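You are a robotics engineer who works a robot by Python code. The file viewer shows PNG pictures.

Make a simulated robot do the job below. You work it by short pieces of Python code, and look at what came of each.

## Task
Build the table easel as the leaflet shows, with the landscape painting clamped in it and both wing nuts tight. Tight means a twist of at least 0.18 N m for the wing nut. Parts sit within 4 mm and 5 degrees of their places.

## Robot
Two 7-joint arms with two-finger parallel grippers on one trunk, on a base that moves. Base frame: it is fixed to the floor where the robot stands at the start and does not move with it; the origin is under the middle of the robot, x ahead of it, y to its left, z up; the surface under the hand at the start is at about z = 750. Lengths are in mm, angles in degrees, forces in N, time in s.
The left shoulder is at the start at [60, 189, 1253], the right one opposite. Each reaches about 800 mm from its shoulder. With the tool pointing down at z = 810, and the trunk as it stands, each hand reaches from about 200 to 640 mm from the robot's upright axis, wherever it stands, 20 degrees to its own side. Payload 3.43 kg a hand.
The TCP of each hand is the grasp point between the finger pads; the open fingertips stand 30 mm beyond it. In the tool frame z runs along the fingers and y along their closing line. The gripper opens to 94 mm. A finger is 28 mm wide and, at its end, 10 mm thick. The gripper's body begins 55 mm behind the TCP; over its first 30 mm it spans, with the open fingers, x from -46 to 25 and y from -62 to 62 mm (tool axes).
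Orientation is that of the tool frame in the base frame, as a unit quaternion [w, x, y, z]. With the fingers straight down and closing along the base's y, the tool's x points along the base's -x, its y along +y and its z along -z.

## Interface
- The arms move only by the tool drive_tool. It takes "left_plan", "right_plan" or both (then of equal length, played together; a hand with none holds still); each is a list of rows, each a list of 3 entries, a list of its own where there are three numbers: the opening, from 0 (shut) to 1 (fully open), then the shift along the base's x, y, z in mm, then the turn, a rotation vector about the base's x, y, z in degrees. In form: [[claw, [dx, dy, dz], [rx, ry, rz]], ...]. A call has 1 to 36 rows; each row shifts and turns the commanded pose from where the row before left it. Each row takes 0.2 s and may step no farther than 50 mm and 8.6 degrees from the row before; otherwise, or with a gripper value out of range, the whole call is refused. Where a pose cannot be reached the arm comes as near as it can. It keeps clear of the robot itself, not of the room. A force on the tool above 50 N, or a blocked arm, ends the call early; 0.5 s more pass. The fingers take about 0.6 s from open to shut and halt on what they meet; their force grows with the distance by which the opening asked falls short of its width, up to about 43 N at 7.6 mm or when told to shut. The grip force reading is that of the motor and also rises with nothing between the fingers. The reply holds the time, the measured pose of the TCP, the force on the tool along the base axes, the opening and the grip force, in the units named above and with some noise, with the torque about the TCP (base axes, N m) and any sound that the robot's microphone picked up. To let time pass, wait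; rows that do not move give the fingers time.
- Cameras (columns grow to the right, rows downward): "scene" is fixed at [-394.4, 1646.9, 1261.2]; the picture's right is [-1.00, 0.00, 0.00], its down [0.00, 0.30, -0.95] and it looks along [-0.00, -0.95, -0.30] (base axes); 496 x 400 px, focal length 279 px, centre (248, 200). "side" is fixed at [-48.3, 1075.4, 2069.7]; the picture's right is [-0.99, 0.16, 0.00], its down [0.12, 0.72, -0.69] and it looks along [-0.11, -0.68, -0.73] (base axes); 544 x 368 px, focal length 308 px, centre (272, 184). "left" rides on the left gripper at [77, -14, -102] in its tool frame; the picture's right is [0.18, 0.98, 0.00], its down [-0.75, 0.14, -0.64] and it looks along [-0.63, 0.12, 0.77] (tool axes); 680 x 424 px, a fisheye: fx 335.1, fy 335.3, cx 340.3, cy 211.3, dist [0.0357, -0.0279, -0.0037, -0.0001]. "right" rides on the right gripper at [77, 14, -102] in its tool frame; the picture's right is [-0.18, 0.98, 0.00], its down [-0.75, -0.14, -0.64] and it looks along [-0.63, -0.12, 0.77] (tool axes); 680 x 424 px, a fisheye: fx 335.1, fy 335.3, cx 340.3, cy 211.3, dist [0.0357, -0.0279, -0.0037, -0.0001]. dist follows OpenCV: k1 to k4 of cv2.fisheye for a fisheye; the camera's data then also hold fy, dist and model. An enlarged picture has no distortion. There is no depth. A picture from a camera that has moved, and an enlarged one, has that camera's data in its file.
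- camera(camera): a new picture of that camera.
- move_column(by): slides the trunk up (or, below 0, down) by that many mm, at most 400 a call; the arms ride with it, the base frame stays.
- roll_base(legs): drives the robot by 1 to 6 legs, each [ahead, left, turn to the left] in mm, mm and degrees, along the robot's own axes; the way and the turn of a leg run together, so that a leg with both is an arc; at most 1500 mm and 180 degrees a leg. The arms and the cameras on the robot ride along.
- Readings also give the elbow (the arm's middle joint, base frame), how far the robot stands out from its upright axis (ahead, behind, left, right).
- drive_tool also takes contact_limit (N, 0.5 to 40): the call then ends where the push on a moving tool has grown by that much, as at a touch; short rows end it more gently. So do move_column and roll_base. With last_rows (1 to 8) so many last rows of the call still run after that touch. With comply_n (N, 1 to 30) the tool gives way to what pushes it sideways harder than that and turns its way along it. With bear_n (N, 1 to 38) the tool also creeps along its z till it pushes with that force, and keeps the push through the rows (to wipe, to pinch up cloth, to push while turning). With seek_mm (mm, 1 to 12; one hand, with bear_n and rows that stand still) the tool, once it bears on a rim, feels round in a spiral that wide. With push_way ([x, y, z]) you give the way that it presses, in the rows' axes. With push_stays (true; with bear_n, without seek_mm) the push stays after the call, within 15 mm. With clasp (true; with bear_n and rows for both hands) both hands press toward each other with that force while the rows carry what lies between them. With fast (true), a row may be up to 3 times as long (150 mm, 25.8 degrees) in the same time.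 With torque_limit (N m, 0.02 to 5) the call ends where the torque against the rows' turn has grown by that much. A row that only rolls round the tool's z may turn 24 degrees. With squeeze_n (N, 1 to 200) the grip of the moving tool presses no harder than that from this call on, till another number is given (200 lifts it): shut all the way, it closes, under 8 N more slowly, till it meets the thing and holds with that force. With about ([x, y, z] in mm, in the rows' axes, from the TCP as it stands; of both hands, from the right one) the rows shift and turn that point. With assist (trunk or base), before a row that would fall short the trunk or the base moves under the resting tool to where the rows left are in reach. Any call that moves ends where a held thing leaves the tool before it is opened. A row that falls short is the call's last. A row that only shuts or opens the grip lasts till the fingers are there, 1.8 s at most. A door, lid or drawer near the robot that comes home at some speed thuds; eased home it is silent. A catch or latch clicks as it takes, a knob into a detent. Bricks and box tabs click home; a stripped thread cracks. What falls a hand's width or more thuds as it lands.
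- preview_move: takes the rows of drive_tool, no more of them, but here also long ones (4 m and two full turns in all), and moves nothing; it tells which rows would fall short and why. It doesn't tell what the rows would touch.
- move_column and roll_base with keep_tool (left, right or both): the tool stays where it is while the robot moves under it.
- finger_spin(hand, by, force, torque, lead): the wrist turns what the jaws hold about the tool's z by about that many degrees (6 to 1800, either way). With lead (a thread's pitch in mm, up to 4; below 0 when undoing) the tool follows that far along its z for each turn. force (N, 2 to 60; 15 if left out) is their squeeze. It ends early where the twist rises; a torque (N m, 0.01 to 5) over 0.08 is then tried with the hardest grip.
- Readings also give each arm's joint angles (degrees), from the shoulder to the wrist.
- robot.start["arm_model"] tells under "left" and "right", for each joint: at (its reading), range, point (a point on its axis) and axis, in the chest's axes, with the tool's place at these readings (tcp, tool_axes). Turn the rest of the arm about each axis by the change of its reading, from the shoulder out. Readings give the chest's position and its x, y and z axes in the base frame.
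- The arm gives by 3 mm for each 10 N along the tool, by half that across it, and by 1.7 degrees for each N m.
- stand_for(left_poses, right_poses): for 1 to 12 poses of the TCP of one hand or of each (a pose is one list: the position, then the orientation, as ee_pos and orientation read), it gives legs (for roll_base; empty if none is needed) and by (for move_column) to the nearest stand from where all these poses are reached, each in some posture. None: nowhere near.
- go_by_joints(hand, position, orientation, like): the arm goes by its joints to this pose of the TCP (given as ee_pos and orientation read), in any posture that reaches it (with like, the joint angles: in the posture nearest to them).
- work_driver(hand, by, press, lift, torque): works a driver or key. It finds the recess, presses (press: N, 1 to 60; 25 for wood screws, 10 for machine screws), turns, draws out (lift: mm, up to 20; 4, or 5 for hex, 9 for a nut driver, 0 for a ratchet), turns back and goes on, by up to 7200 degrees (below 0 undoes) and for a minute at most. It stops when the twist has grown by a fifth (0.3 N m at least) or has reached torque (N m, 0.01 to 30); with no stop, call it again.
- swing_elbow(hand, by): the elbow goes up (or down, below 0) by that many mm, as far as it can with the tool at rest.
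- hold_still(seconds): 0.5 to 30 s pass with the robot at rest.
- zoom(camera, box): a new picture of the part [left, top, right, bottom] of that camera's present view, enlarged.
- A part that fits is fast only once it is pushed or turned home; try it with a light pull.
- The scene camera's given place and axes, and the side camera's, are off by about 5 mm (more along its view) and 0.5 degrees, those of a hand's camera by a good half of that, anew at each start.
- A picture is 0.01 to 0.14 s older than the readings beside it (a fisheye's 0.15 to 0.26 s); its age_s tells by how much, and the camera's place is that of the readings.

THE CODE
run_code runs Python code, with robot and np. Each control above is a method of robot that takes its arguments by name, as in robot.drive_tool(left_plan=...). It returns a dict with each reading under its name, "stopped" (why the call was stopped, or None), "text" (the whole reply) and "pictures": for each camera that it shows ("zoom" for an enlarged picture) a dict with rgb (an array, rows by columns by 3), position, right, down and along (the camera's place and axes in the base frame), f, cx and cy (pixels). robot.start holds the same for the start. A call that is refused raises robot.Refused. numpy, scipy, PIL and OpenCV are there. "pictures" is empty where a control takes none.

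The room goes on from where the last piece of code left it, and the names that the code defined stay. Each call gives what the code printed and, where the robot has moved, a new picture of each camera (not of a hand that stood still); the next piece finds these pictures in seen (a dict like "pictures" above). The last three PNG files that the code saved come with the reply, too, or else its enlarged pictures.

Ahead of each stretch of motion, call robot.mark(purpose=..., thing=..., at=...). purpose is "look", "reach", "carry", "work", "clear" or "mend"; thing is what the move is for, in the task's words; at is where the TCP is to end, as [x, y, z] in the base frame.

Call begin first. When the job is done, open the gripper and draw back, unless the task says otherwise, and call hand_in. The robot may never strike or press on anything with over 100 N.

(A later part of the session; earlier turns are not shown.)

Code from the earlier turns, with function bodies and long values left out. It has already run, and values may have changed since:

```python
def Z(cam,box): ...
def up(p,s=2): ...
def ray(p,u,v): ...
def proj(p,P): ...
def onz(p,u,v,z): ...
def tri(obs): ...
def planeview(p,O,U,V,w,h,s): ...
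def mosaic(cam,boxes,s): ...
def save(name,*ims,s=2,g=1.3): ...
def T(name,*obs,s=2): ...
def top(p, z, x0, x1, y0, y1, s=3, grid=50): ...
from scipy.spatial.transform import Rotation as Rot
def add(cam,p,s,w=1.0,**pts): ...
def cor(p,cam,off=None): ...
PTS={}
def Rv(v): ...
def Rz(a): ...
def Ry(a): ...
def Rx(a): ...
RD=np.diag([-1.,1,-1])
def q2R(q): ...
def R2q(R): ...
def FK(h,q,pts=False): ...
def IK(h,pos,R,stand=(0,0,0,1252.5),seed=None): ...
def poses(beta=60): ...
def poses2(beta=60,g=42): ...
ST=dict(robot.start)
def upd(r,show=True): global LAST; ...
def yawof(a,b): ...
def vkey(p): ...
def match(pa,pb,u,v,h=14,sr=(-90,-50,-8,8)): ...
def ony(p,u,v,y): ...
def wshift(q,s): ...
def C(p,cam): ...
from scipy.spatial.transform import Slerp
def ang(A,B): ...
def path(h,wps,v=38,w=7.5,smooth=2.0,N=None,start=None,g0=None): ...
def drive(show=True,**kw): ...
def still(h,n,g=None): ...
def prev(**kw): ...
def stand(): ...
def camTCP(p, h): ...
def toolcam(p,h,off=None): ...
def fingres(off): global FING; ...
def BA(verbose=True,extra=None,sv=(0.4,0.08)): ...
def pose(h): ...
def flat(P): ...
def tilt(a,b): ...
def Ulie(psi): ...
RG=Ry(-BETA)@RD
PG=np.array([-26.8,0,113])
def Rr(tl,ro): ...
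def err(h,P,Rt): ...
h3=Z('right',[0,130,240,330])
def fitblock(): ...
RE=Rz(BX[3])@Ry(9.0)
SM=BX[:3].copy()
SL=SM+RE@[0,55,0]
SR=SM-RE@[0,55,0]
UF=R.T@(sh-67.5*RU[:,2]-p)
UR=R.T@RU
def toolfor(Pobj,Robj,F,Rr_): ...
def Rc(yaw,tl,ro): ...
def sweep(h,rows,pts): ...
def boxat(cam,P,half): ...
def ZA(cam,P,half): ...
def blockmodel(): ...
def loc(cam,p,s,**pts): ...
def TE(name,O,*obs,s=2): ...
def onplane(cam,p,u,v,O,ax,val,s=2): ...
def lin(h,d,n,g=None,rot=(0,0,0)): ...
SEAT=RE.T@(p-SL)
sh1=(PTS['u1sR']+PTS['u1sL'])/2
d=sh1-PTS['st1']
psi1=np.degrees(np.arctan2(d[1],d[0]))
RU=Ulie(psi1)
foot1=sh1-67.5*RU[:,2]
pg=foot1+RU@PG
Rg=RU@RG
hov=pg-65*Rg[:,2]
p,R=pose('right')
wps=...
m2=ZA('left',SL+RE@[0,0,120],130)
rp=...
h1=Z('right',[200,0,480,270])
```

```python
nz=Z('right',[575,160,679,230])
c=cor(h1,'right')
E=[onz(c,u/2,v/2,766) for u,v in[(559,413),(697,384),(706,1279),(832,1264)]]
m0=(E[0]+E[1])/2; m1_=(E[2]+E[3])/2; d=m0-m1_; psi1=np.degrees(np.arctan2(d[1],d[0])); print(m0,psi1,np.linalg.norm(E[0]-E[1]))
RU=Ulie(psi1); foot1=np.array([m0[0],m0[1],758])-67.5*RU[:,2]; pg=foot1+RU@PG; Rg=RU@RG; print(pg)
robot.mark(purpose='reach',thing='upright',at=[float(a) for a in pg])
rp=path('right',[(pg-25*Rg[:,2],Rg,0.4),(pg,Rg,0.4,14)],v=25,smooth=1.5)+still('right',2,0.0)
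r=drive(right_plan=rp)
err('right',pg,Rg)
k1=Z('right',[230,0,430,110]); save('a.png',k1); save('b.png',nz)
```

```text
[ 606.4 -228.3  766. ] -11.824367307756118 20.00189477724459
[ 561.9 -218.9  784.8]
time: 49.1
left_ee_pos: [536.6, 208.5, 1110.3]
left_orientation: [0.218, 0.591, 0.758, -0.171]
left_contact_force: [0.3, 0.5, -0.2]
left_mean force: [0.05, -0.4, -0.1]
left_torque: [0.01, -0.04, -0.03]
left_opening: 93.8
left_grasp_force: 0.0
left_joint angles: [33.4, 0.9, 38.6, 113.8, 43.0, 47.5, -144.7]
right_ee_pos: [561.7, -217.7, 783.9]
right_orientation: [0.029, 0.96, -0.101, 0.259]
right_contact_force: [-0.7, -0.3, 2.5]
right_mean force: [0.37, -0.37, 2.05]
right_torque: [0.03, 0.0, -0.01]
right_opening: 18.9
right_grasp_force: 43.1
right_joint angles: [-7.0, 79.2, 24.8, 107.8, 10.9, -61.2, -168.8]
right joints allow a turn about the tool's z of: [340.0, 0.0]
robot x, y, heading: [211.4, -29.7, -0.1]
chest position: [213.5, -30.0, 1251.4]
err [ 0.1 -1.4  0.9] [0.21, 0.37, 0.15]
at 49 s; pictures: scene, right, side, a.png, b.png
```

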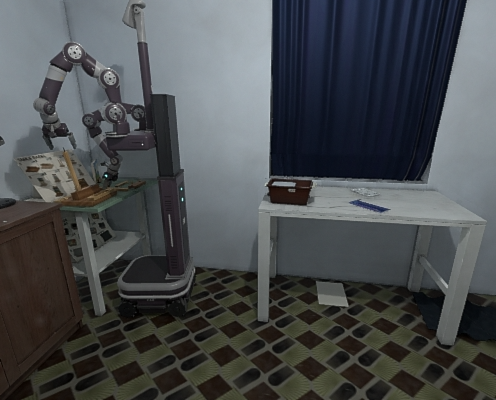

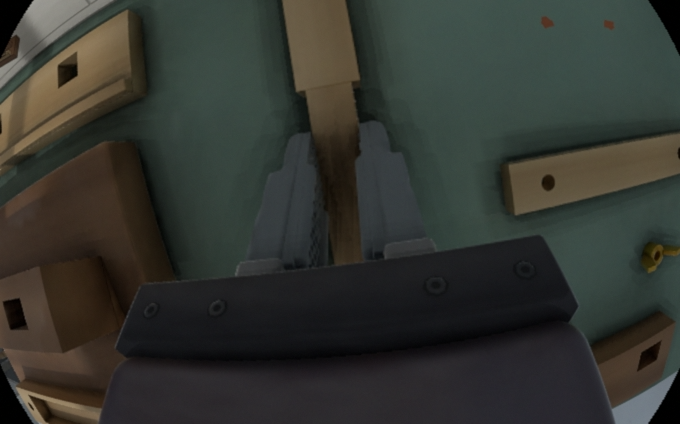

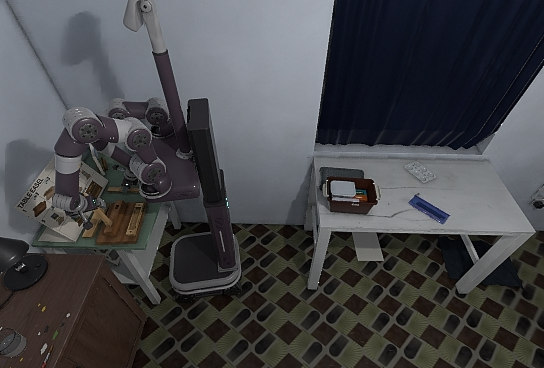

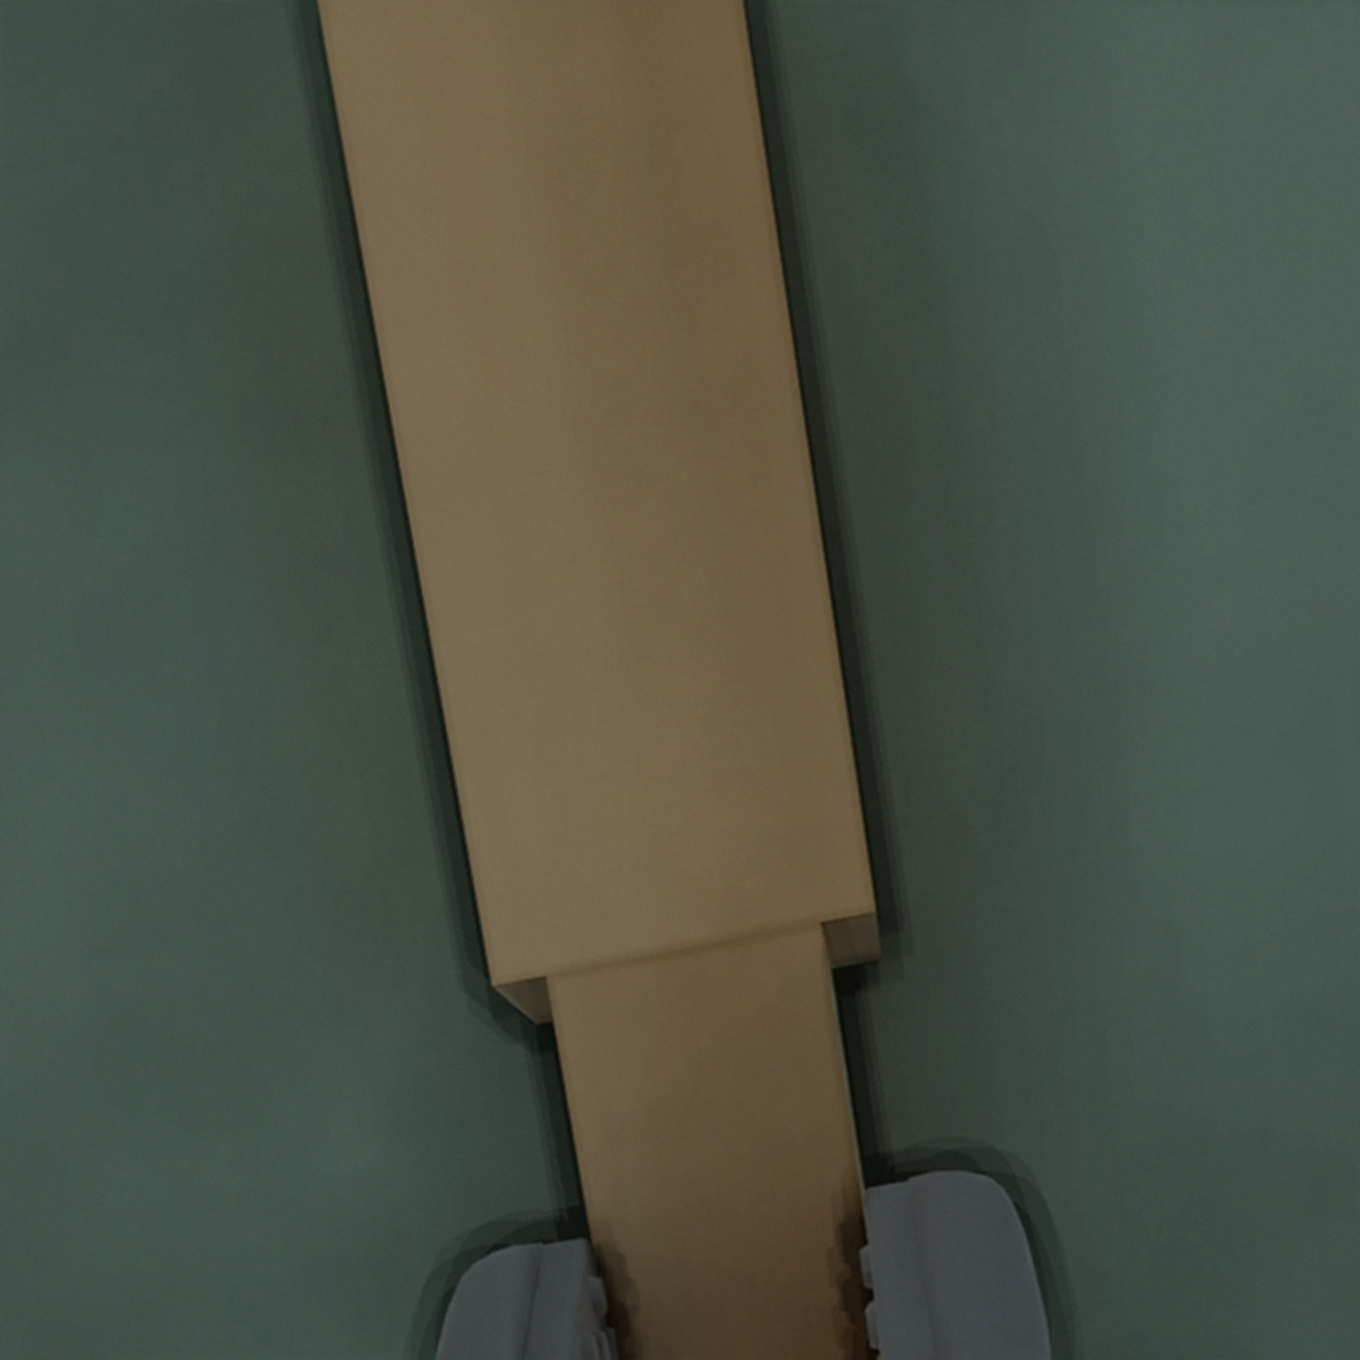

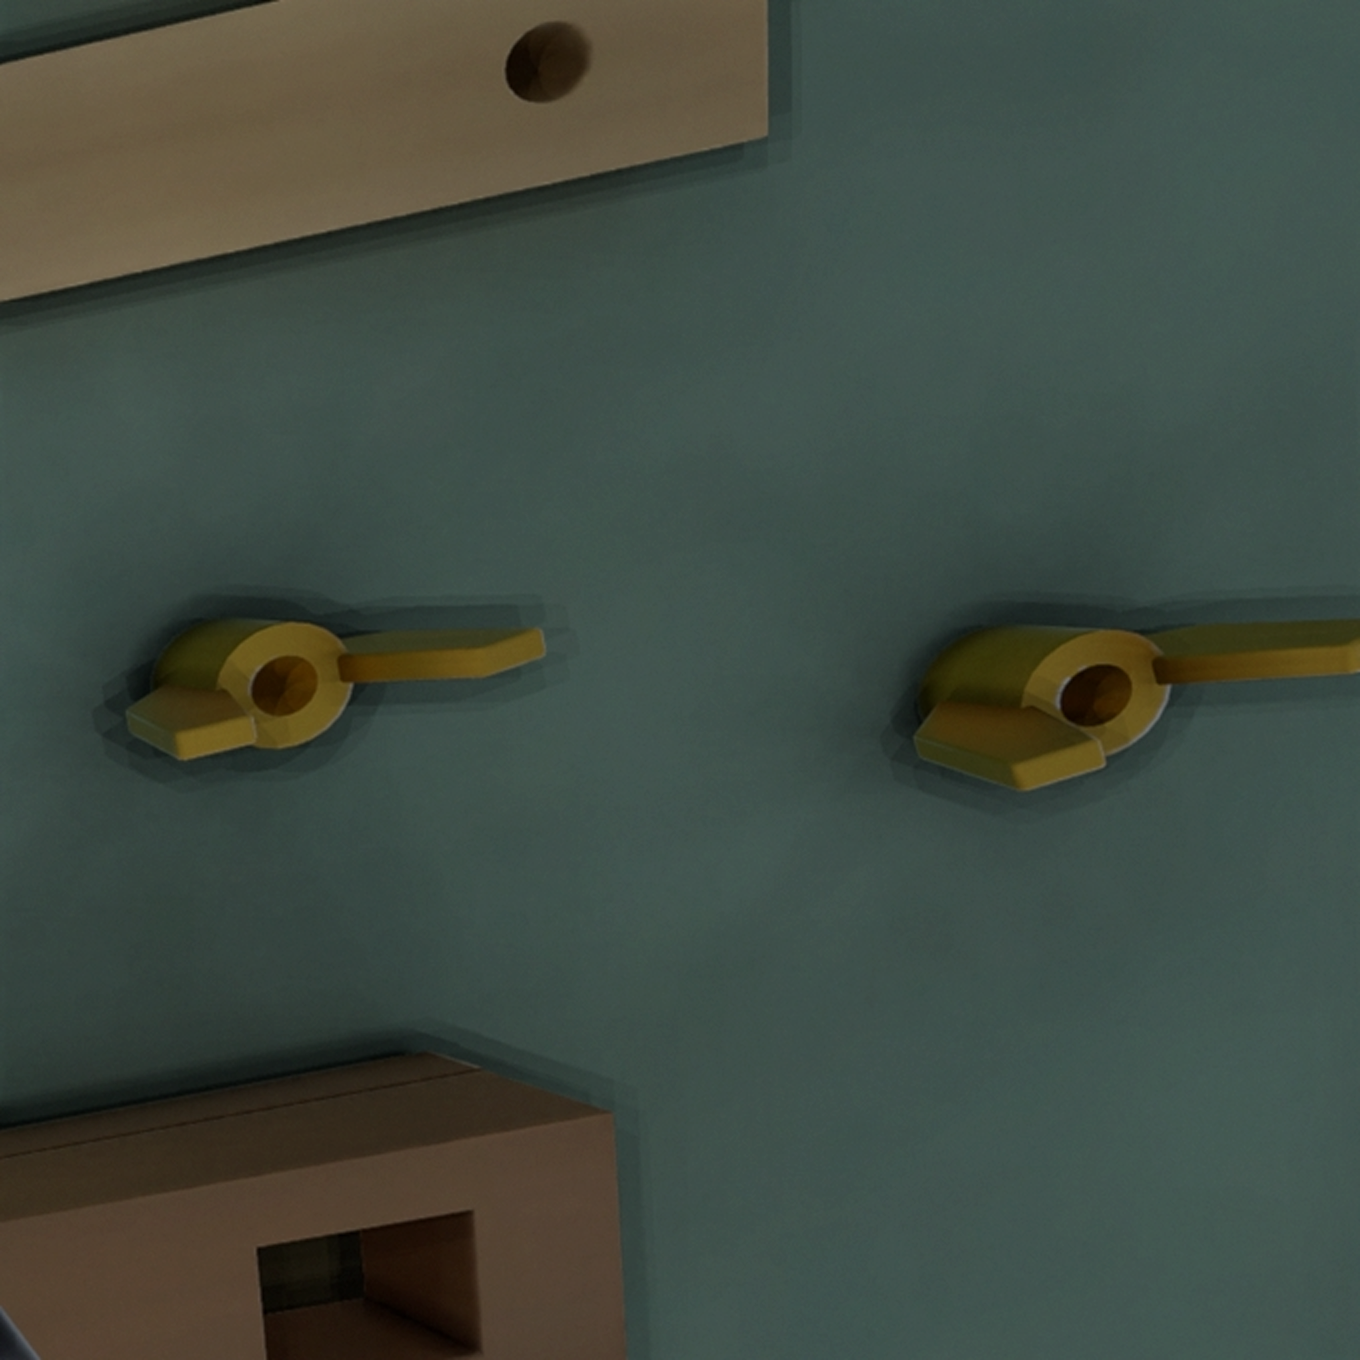

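```python
add('right',nz,2,nut1=(285,686),nut2=(1096,695),top1=(548,62),clBR=(613,1113),cRBR=(474,1211),cRBL=(256,1248))
p,R=pose('right')
ph,Rh=toolfor(SR+RE@[0,0,8],RE,UF,UR); print(ph)
wps=[(p+[-8,0,60],R,0,25),([550,-215,915],Rc(-10,32,150)),([548,-195,960],Rc(-9,38,90)),([556,-120,980],Rc(-7,47,30)),(ph+RE@[0,0,30],Rh),(ph,Rh,0,15)]
rp=path('right',wps,w=8.3,smooth=2.0); print(len(rp))
S_=sweep('right',rp,[UF,UF+UR[:,2]*293])
def segd(a,b,c,d):
    A=a+np.linspace(0,1,40)[:,None]*(b-a); B=c+np.linspace(0,1,40)[:,None]*(d-c); return np.linalg.norm(A[:,None]-B[None],axis=2).min()
print([round(segd(s[:3],s[3:],SL,SL+RE@[0,0,255])) for s in S_]); print(np.round(S_[::3]))
print(robot.preview_move(right_plan=rp+lin('right',RE@[0,0,-55],3))['text'])
```

```text
[561.4 -40.3 948.8]
28
[290, 287, 285, 280, 271, 259, 243, 224, 203, 182, 163, 145, 129, 115, 103, 93, 87, 86, 91, 101, 113, 120, 120, 116, 112, 110, 110, 110]
[[ 672. -241.  764.  385. -180.  761.]
 [ 663. -247.  829.  381. -166.  825.]
 [ 646. -275.  883.  409. -102.  890.]
 [ 622. -288.  894.  457.  -50.  936.]
 [ 594. -289.  897.  513.  -24.  989.]
 [ 573. -260.  888.  565.  -14. 1047.]
 [ 562. -209.  877.  602.  -22. 1099.]
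 [ 562. -141.  869.  621.  -42. 1138.]
 [ 573.  -51.  858.  621.  -47. 1147.]
 [ 571.  -42.  833.  616.  -47. 1122.]]
right hand would fall short: row 21, 22, 23, 24, 25, 26, 27, 28, 29, 30, 31 (row 21: the arm would meet the robot's body; short by 12.0 mm and 8.0 degrees; the last pose is in reach with the trunk moved by 50.0 mm; with assist the robot looks for a place from which the rows are in reach)
at 49 s; pictures: scene, side
```

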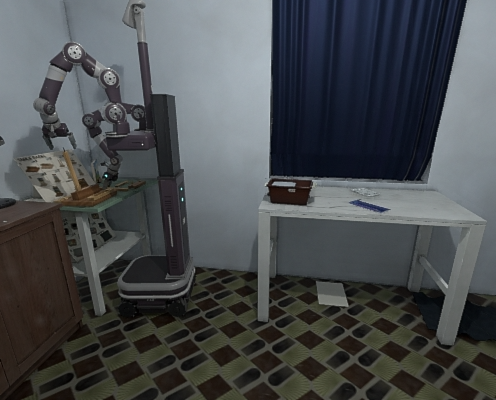

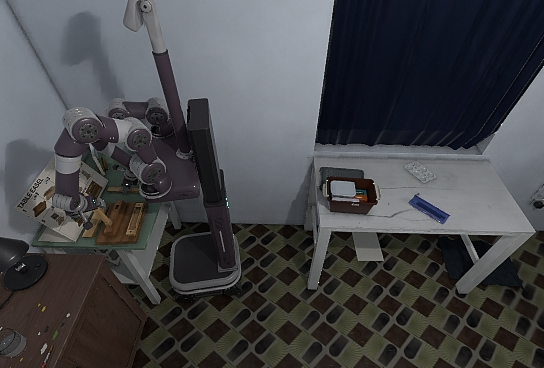

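```python
def PQ(p,R): return [float(a) for a in p]+R2q(R)
ins=[PQ(*w[:2]) for w in wps[2:]]+[PQ(ph+RE@[0,0,-55],Rh)]
for sub in (ins,ins[2:],ins[-1:]):
    o=robot.stand_for(right_poses=sub); print({k:v for k,v in o.items() if k not in('pictures',)})
```

```text
{'stopped': None, 'text': 'legs: []\nby: 100.0', 'legs': [], 'by': 100.0}
{'stopped': None, 'text': 'legs: []\nby: 100.0', 'legs': [], 'by': 100.0}
{'stopped': None, 'text': 'legs: []\nby: 100.0', 'legs': [], 'by': 100.0}
at 49 s; pictures: scene, side
```

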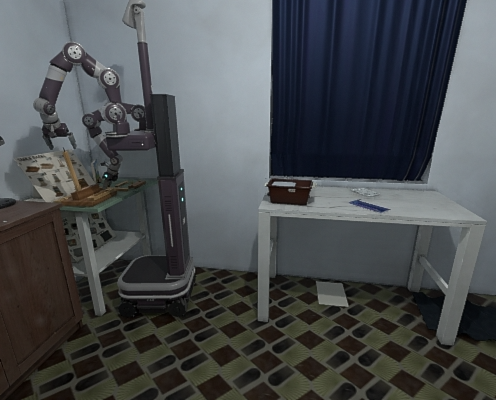

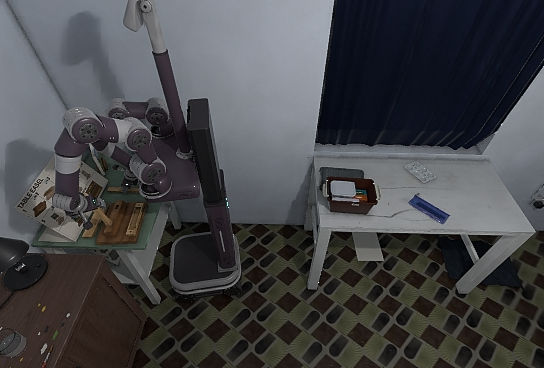

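```python
robot.mark(purpose='carry',thing='upright',at=[float(a) for a in ph-RE@[0,0,48]])
r=upd(robot.move_column(by=85,keep_tool='left'))
p,R=pose('right')
wps=[([555,-215,915],Rc(-10,32,150)),([555,-195,955],Rc(-9,38,90)),([562,-120,972],Rc(-7,47,30)),(ph+RE@[0,0,25],Rh),(ph,Rh,0,15)]
rp=path('right',wps,w=8.3,smooth=2.0); print(len(rp))
S_=sweep('right',rp,[UF,UF+UR[:,2]*293])
print([round(segd(s[:3],s[3:],SL,SL+RE@[0,0,255])) for s in S_]); print(np.round(S_[::3]))
print(robot.preview_move(right_plan=rp+lin('right',RE@[0,0,-58],4))['text'])
```

```text
time: 52.9
left_ee_pos: [535.8, 208.9, 1110.8]
left_orientation: [0.218, 0.591, 0.758, -0.171]
left_contact_force: [0.3, 0.7, 0.1]
left_torque: [0.01, -0.01, 0.0]
left_opening: 93.8
left_grasp_force: 0.0
left_joint angles: [33.5, 10.7, 41.4, 112.2, 51.4, 40.0, -156.4]
right_ee_pos: [562.8, -218.9, 856.4]
right_orientation: [0.029, 0.961, -0.101, 0.258]
right_contact_force: [-0.3, 0.2, 0.1]
right_torque: [-0.01, 0.01, -0.04]
right_opening: 18.9
right_grasp_force: 43.2
right_joint angles: [-6.9, 77.7, 22.4, 112.4, 10.8, -61.8, -168.7]
right hand out of reach, approached as far as the arm can: row 1
robot x, y, heading: [211.4, -29.7, -0.1]
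chest position: [214.8, -30.1, 1308.2]
26
[282, 276, 265, 251, 235, 215, 194, 174, 155, 137, 122, 109, 98, 89, 84, 84, 87, 97, 108, 117, 119, 116, 112, 110, 110, 110]
[[ 672. -244.  834.  387. -175.  832.]
 [ 656. -269.  876.  406. -116.  879.]
 [ 634. -286.  891.  449.  -61.  922.]
 [ 609. -290.  893.  503.  -28.  969.]
 [ 585. -274.  887.  557.  -16. 1023.]
 [ 572. -228.  874.  598.  -17. 1075.]
 [ 566. -171.  864.  622.  -37. 1118.]
 [ 570.  -82.  858.  625.  -45. 1143.]
 [ 571.  -42.  836.  617.  -47. 1126.]]
every row is in reach
at 53 s; pictures: scene, right, side
```

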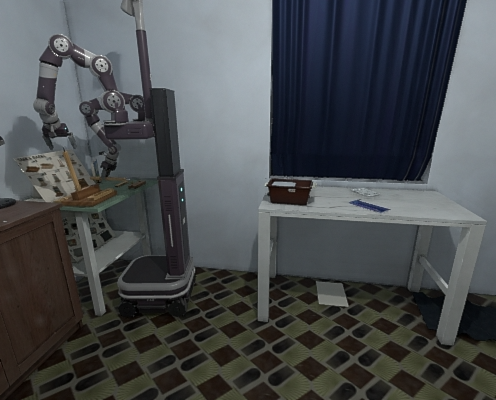

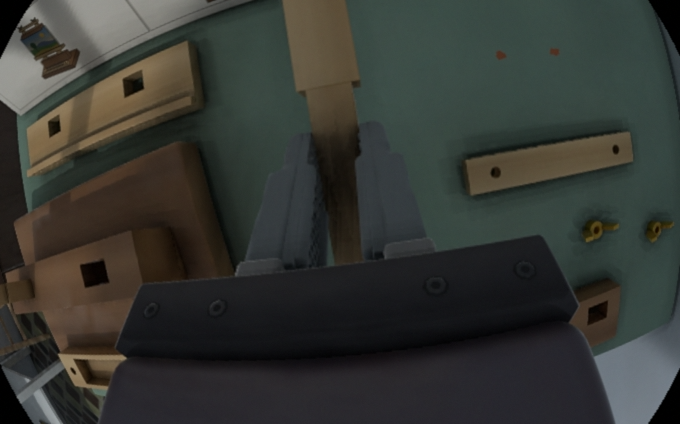

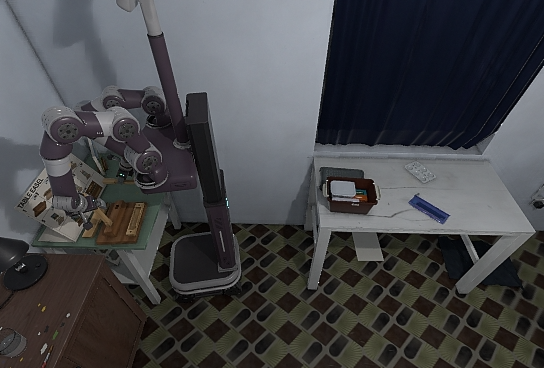

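```python
r=drive(right_plan=rp); err('right',ph,Rh)
m1=Z('right',[200,0,520,95]); m2=ZA('left',SR+[0,0,15],50); save('a.png',m1); save('b.png',m2)
```

```text
time: 58.4
left_ee_pos: [535.8, 209.3, 1110.7]
left_orientation: [0.218, 0.591, 0.758, -0.171]
left_contact_force: [-0.6, -0.4, -0.1]
left_torque: [-0.01, 0.03, 0.0]
left_opening: 93.8
left_grasp_force: 0.0
left_joint angles: [33.3, 11.1, 41.8, 111.8, 51.9, 39.7, -156.9]
right_ee_pos: [561.9, -39.3, 949.0]
right_orientation: [0.43, 0.05, 0.901, -0.023]
right_contact_force: [0.6, 0.2, -1.0]
right_torque: [-0.01, 0.03, -0.01]
right_opening: 18.9
right_grasp_force: 42.9
right_joint angles: [-56.4, 63.4, 28.7, 108.8, 51.1, -62.6, 21.2]
right joints allow a turn about the tool's z of: [150.0, -190.0]
robot x, y, heading: [211.4, -29.7, -0.1]
chest position: [214.6, -28.9, 1313.2]
err [-1.4 -1.4  0.2] [0.02, -0.3, 0.0]
at 58 s; pictures: scene, right, side, a.png, b.png
```

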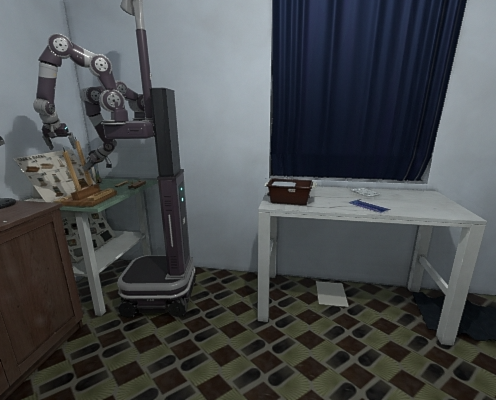

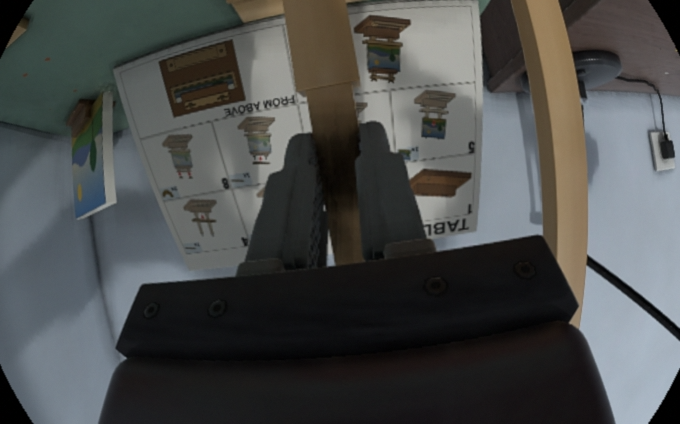

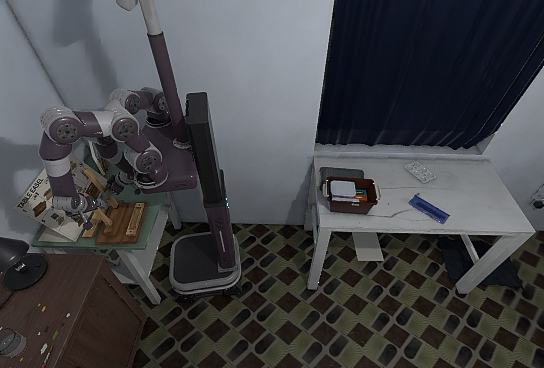

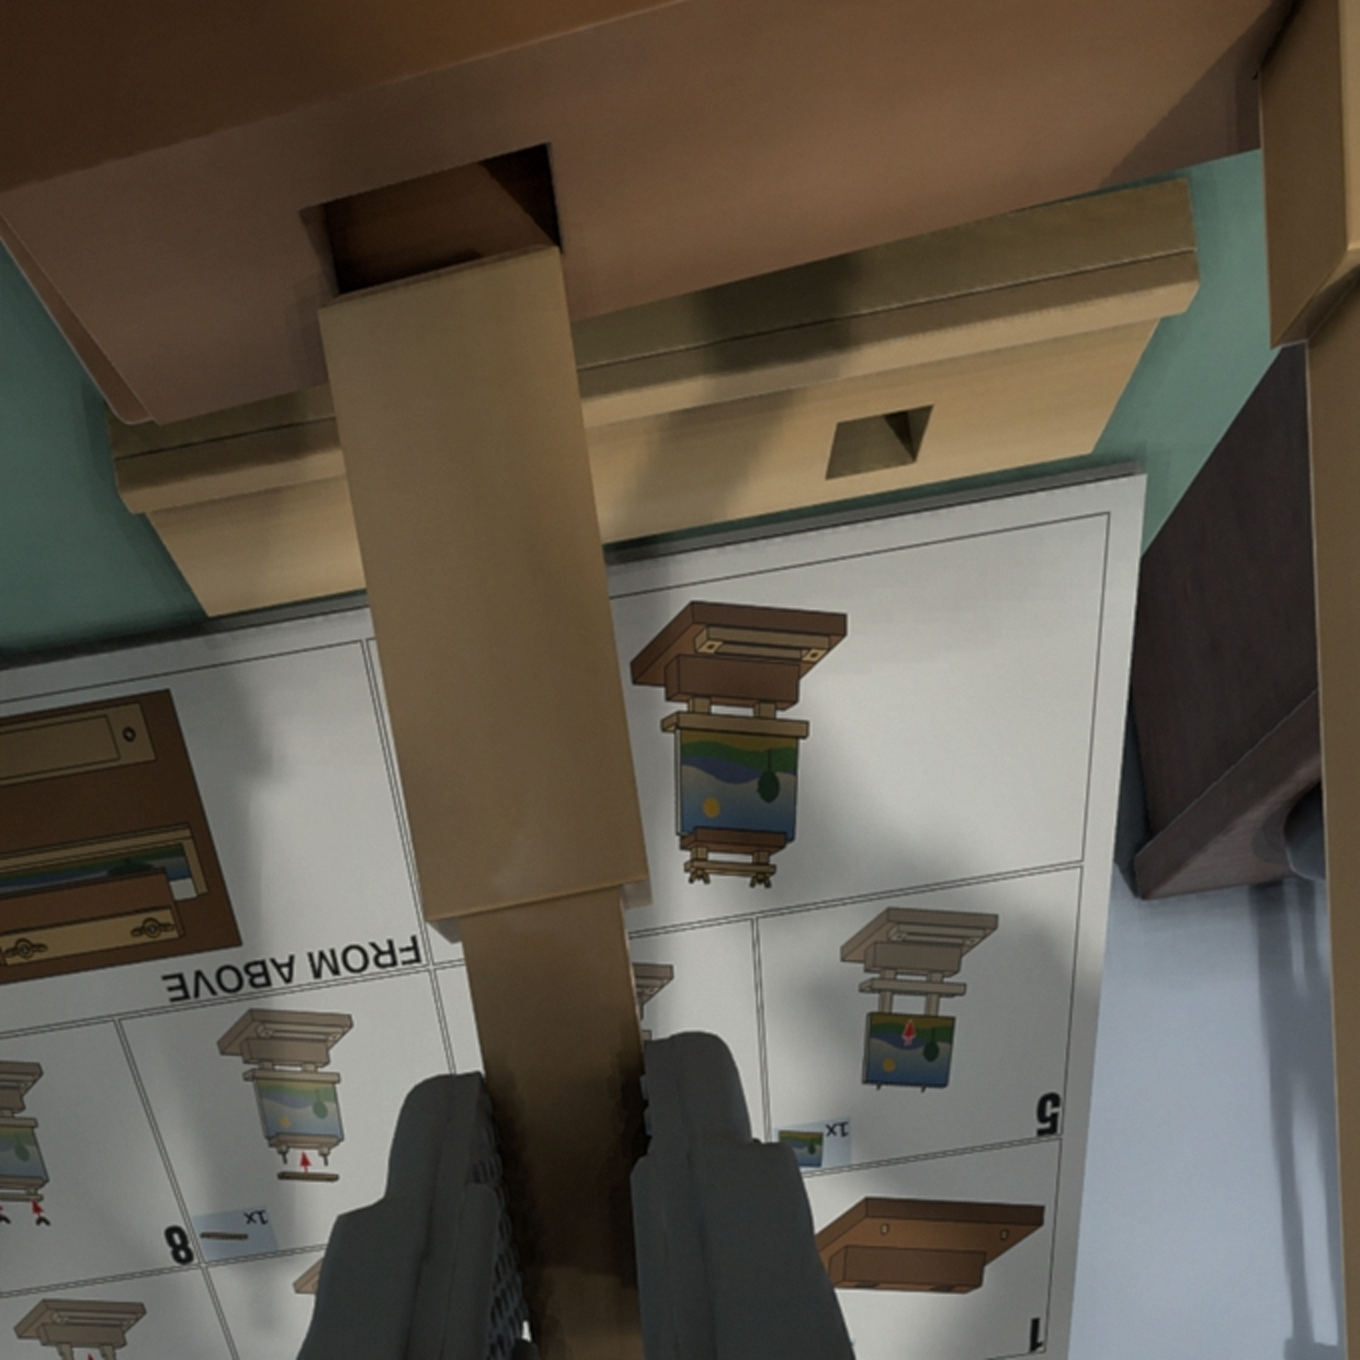

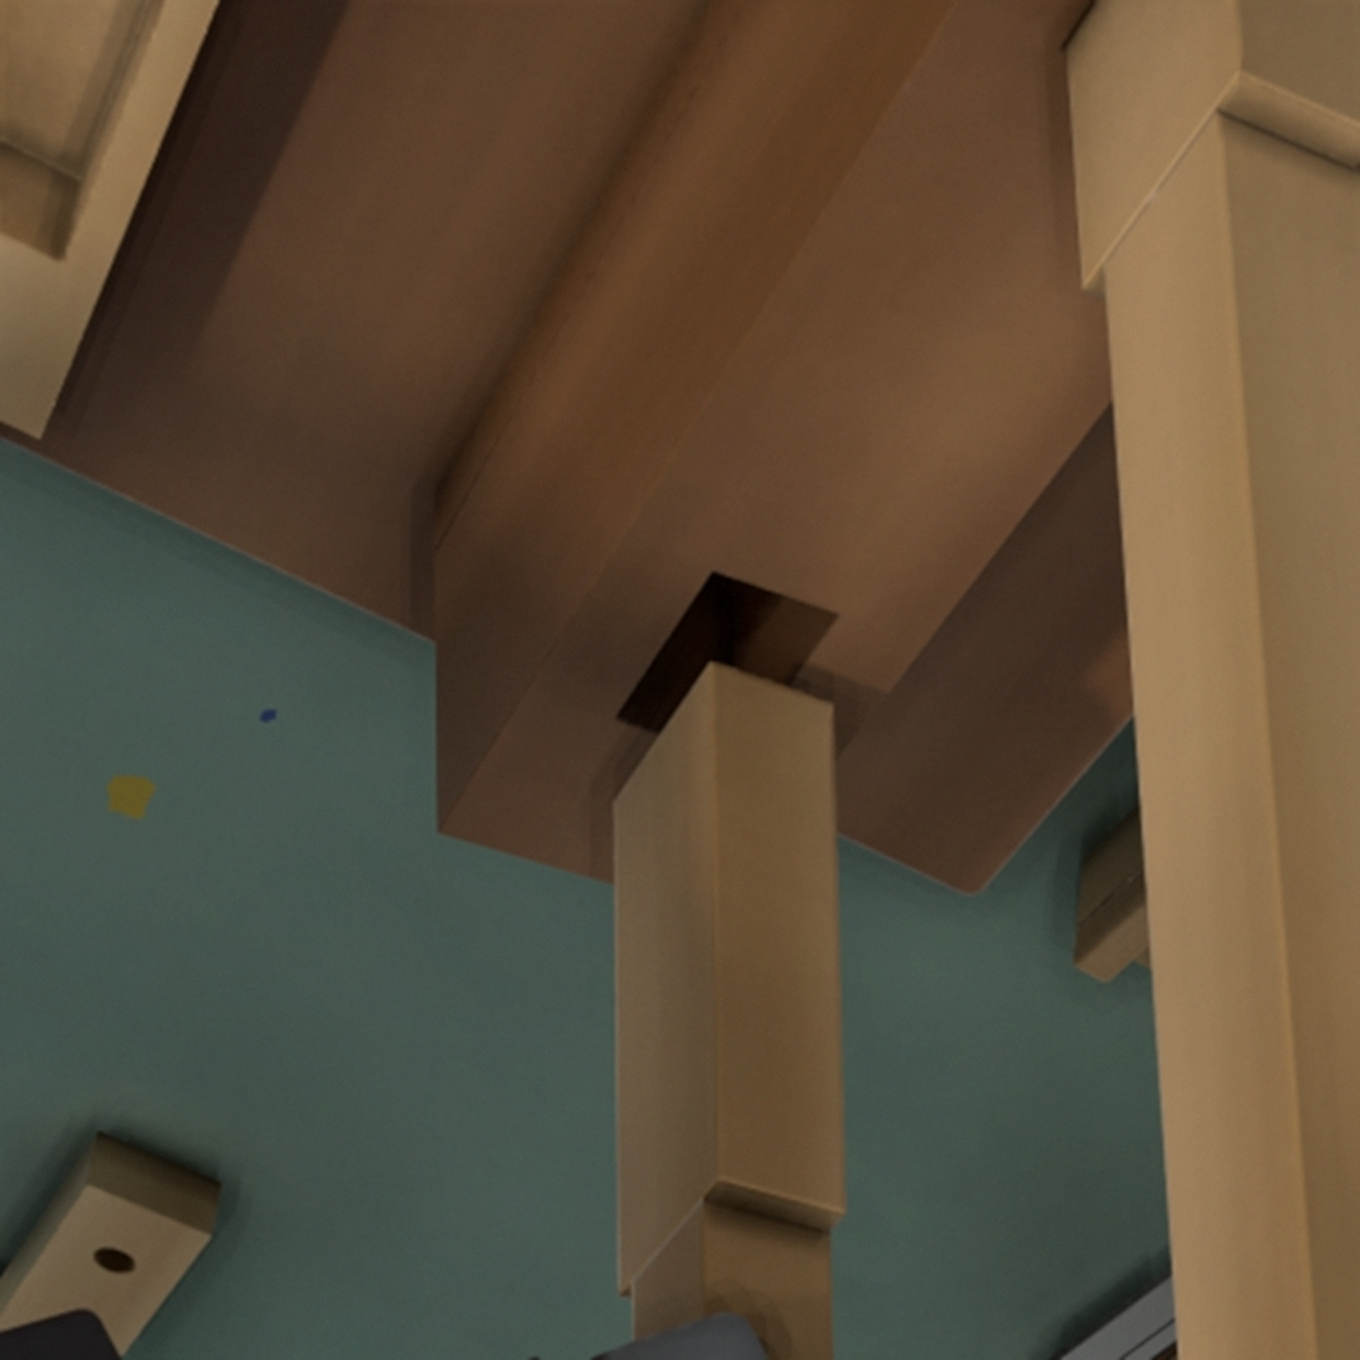

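```python
loc('left',m2,2,hRFL=(714,570),hRBL=(840,614),hRFR=(615,716),blkFR=(438,832),hLFR=(1062,46),top2=(114,1259))
loc('right',m1,2,hRFR=(298,210),hRFL=(550,142),blkBR=(160,424),ledBL=(1092,453),ledBR=(208,615),leafBL=(1146,474),lLFL=(934,404),lLBL=(916,463),lLFR=(838,423),lLBR=(825,479))
a=TE('sockFL',SR,('left',m2,714,570),('right',m1,550,142));b=TE('sockFR',SR,('left',m2,615,716),('right',m1,298,210))
c=TE('fFL',SR,('left',m2,712,660),('right',m1,560,246));d=TE('fFR',SR,('left',m2,614,802),('right',m1,318,313))
TE('sFL',SR,('left',m2,719,1181),('right',m1,648,877));TE('sFR',SR,('left',m2,619,1293),('right',m1,426,920));TE('sBL',SR,('left',m2,845,1213),('right',m1,652,903))
print((c+d-a-b)/2)
```

```text
left view [0.36, -0.93, -0.64, 0.06, 0.02, -0.04] max res 0.3
right view [-1.46, 1.42, -1.05, -0.25, -0.03, -0.13] max res 0.45
sockFL [-8.  14.4  0.1] [0. 0.]
sockFR [ -8.1 -14.3  -0. ] [0.2 0.2]
fFL [-8.3 13.6 10.9] [0.6 0.6]
fFR [ -8.5 -14.3  11.4] [0.6 0.6]
sFL [-8.1 13.2 77.7] [0.8 0.8]
sFR [ -8.3 -14.3  77.6] [0.6 0.6]
sBL [ 7.6 13.3 77.7] [0.7 0.7]
[-0.4 -0.4 11.1]
at 58 s; pictures: none, as the robot has not moved
```

```python
p0,R=pose('right')
r=drive(right_plan=lin('right',RE@[0.3,0.4,-5],1)+lin('right',RE@[0,0,-58],12),contact_limit=18)
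p,R=pose('right'); print(RE.T@(p-p0),RE.T@(p-SR),SEAT,RE.T@np.array(r['right_contact_force']),RE.T@np.array(r['right_torque'])*100)
m1=Z('right',[230,0,600,200]); save('a.png',m1)
```

```text
time: 61.4
left_ee_pos: [535.8, 209.4, 1110.9]
left_orientation: [0.218, 0.591, 0.758, -0.171]
left_contact_force: [0.2, 0.4, -0.2]
left_torque: [-0.01, 0.01, 0.01]
left_opening: 93.8
left_grasp_force: 0.1
left_joint angles: [33.4, 11.0, 41.8, 111.8, 51.9, 39.7, -156.8]
right_ee_pos: [554.2, -36.9, 902.1]
right_orientation: [0.434, 0.05, 0.899, -0.029]
right_contact_force: [3.8, -2.4, -0.4]
right_torque: [-0.11, -0.05, -0.04]
right_opening: 18.9
right_grasp_force: 43.1
right_joint angles: [-58.6, 72.7, 28.9, 99.9, 53.4, -62.7, 21.6]
right joints allow a turn about the tool's z of: [150.0, -190.0]
robot x, y, heading: [211.4, -29.7, -0.1]
chest position: [214.7, -29.0, 1313.0]
stopped in row 12 (right hand): the force on the tool changed by as much as was asked; the commanded pose now lies on the row's line, as far along as the tool got
[ -0.2   0.3 -47.4] [-26.6   2.1  73.9] [-26.6   2.   73.9] [ 4.1 -2.   0.2] [-9.6 -6.2 -5.6]
at 61 s; pictures: scene, right, side, a.png
```

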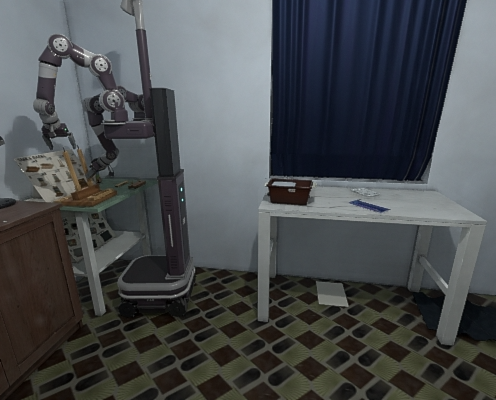

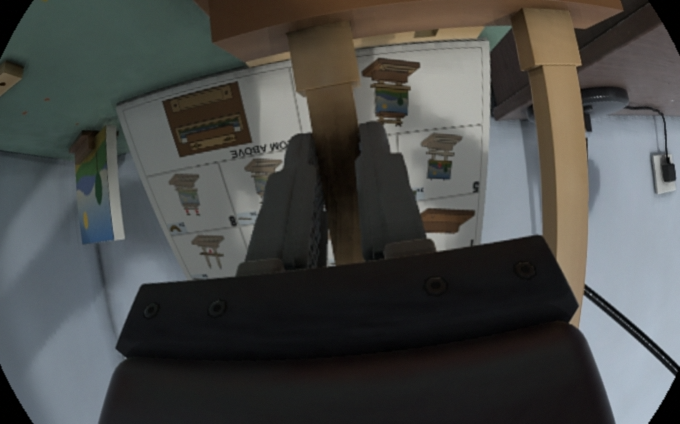

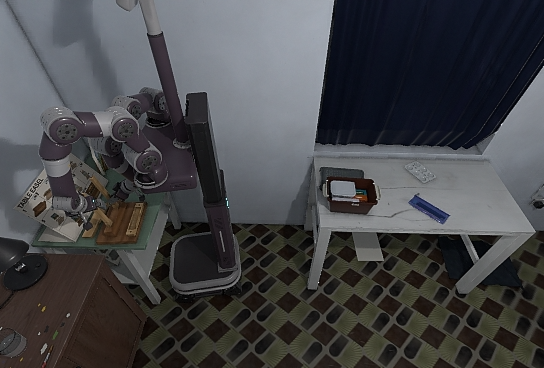

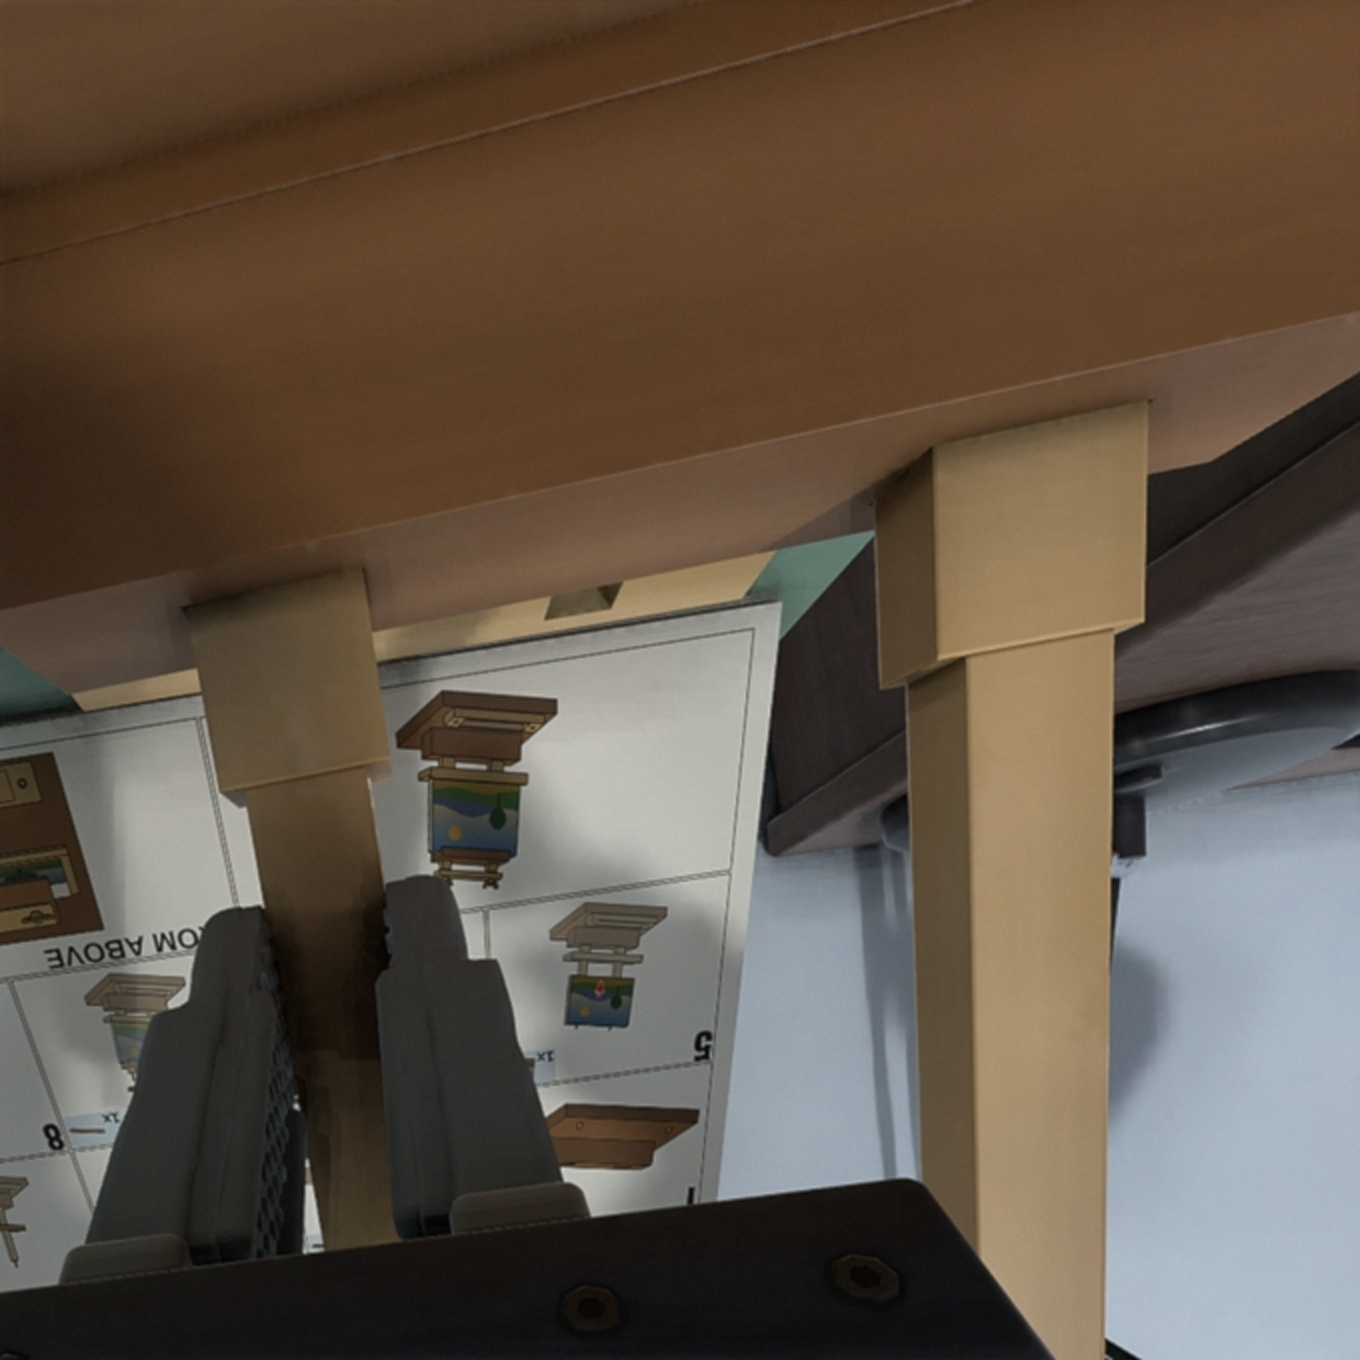

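```python
loc('right',m1,2,hRFR=(183,606),hRFL=(364,567),hLFR=(932,447),hLFL=(1152,400),leafBL=(782,602))
print('shoulders',onplane('right',m1,222,792,SM,0,-8),onplane('right',m1,939,659,SM,0,-8),'seam',onplane('right',m1,500,128,SM,0,-19.8))
hl=np.mean([PTS['lL'+k] for k in('FR','FL','BL','BR')],0); hr=np.mean([PTS['lR'+k] for k in('FR','FL','BL','BR')],0)
LO=(hl+hr)/2; LO[2]=750; d=hl-hr; lyaw=-np.degrees(np.arctan2(d[0],d[1])); RL=Rz(lyaw); print(LO,lyaw,np.linalg.norm(d))
c=C(h3,'right')
for n,X in (('base BR',onz(c,1312/2,134/2,780)),('base BL',onz(c,300/2,437/2,780)),('leafBR',PTS['leafBR']),('leafBL',PTS['leafBL']),('ledBR',PTS['ledBR']),('ledBL',PTS['ledBL']),('lipFL',PTS['lipFL'])): print(n,RL.T@(X-LO))
GL=42; RGL=Rx(GL)@Rz(-90)@RD; PGL=np.array([-10,-96,33.7])
pg=LO+RL@PGL; Rg=RL@RGL; hov=pg+RL@[0,-20,48]; print(pg,hov)
p,R=pose('right')
Rm=Slerp([0,1],Rot.from_matrix([R,Rg]))
wps=[(p+RE@[-28,0,18],R,0.45,22),([530,-110,925],Rm(0.3).as_matrix(),0.55),([610,-165,900],Rm(0.7).as_matrix(),0.65),(hov+[-8,-8,25],Rg,0.66),(hov,Rg,0.66,20)]
rp=path('right',wps,w=8.3,smooth=1.5,g0=0.45); print(len(rp))
GP=[[x,y,z] for x in(-14,14) for y in(-42,42) for z in(30,)]+[[x,y,-55] for x in(-46,25) for y in(-62,62)]+[[x,y,-110] for x in(-50,) for y in(-20,20)]+[[77+a,14+b,-102+c_] for a in(-20,20) for b in(-20,20) for c_ in(-18,18)]
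def clearance(rows,h='right',pts=GP):
    S_=sweep(h,rows,pts).reshape(len(rows),-1,3); out=[]
    for s in S_:
        m=1e9
        for S in(SL,SR):
            e=(s-S)@RE; dd=np.maximum(np.abs(e-[0,0,128])-[8,10,128],0); m=min(m,np.linalg.norm(dd,axis=1).min())
        e=(s-SM)@RE; dd=np.maximum(np.abs(e-[0,0,-25])-[20,100,25],0); m=min(m,np.linalg.norm(dd,axis=1).min())
        out.append(round(m))
    return out
print(clearance(rp))
ptop,Rtop=SM+RE@(PGL+[0,0,265]),RE@RGL
print(robot.preview_move(right_plan=rp+lin('right',pg-hov,2))['text'])
for n,(a,b) in dict(pick=(pg,Rg),top=(ptop,Rtop),seat=(SM+RE@(PGL+[0,0,27]),Rtop)).items(): print(n,IK('right',a,b,stand(),[0,80,20,80,70,40,20]))
```

```text
right view [-1.14, -0.11, -1.0, 0.07, 0.05, 0.0] max res 0.18
shoulders [ -8.  -67.9  28.3] [-8.  40.7 28.2] seam [-19.8 -15.9 -42.1]
[704.  -31.2 750. ] -9.763270265362591 109.57105902980068
base BR [-60.4 -97.   30. ]
base BL [-74.7 144.8  30. ]
leafBR [  32.8 -284.9    4.5]
leafBL [ 40.1 134.5   5.2]
ledBR [  16.1 -109.5   13.5]
ledBL [ 15.7 109.5  13.9]
lipFL [-35.8 109.3  20.1]
[ 677.9 -124.1  783.7] [ 674.5 -143.8  831.7]
20
[30, 32, 24, 7, 3, 14, 20, 26, 32, 36, 51, 37, 40, 49, 59, 54, 54, 55, 56, 57]
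right hand would fall short: row 2, 17, 18, 19, 21, 22 (row 2: the arm would meet the robot's body; short by 17.0 mm and 1.0 degrees; another posture of the arm reaches the last pose; with assist the robot looks for a place from which the rows are in reach)
pick (array([  6.3, 100.8,  11.7,  54.6,  79.2,  42.9,  19.3]), 0.0005812976340758995)
top (array([  1.4,  33.1,  16.9, 114.2,  69.3,  46.4,  35.4]), 0.0006482925649102903)
seat (array([ 0.8, 66.3, 36.4, 83.1, 91.9, 42.7,  5. ]), 0.001926473308665119)
at 61 s; pictures: scene, side
```

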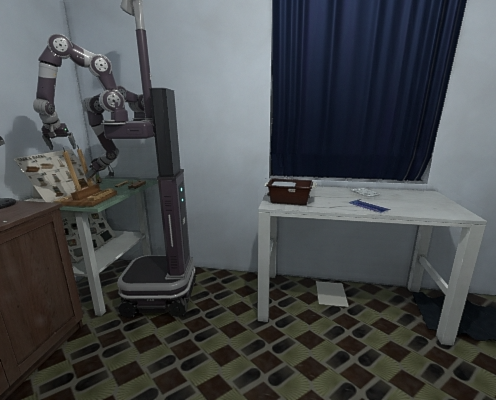

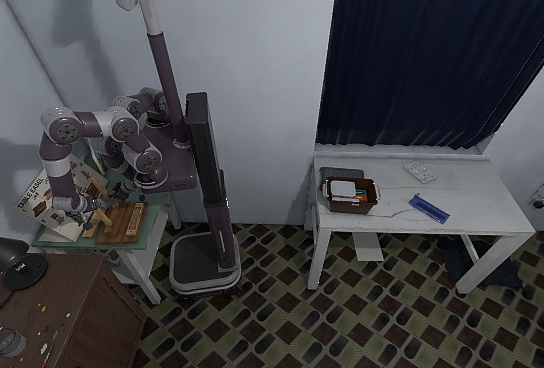

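```python
p,R=pose('right')
w0=[(p+RE@[-10,0,22],Rc(-6.4,44,0),0.45,25),(p+RE@[-34,0,45],Rc(-6.4,34,0),0.45,25)]
def FKw(h,q):
    s=stand(); a,b=FK(h,q); return a+[s[0],s[1],s[3]],b
qa,_=IK('right',*w0[1][:2],stand(),ST['right_joint angles']); qb,_=IK('right',hov+[-5,-10,30],Rg,stand(),[0,80,20,80,70,40,20]); print(qa,qb)
mid=[]
for t in (0.2,0.4,0.6,0.8):
    a,b=FKw('right',qa+(qb-qa)*t); mid.append((a,b)); print(t,a,b[:,2]*100)
for dx in ([-15,-25,0],):
    wps=w0+[(a+np.array([-20,-10,0])*np.sin(np.pi*t),b,0.45+0.2*t) for (a,b),t in zip(mid,(0.2,0.4,0.6,0.8))]+[(hov+[-5,-10,30],Rg,0.66),(hov,Rg,0.66,20)]
    rp=path('right',wps,w=8.0,smooth=1.5,g0=0.45); print(len(rp),clearance(rp))
    print(robot.preview_move(right_plan=rp+lin('right',pg-hov,2))['text'])
```

```text
[-54.   41.8  49.6 100.6  47.5 -41.1  16.1] [10.9 83.8 13.1 75.9 80.8 42.7 10.9]
0.2 [542.6 -74.  909.3] [ 30.3 -18.2 -93.6]
0.4 [552.6 -95.4 876.1] [  4.6 -10.7 -99.3]
0.6 [ 574.5 -105.   855.4] [-10.3  12.4 -98.7]
0.8 [ 615.4 -118.6  850.1] [ -8.   41.7 -90.5]
21 [30, 30, 35, 23, 7, 1, 0, 10, 17, 7, 2, 7, 11, 0, 13, 22, 29, 48, 58, 57, 57]
right hand would fall short: row 16, 17, 18, 19, 20, 22, 23 (row 16: joint 7 at its end (1 is at the shoulder); short by 18.0 mm and 7.0 degrees; another posture of the arm reaches the last pose; with assist the robot looks for a place from which the rows are in reach)
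at 61 s; pictures: scene, side
```

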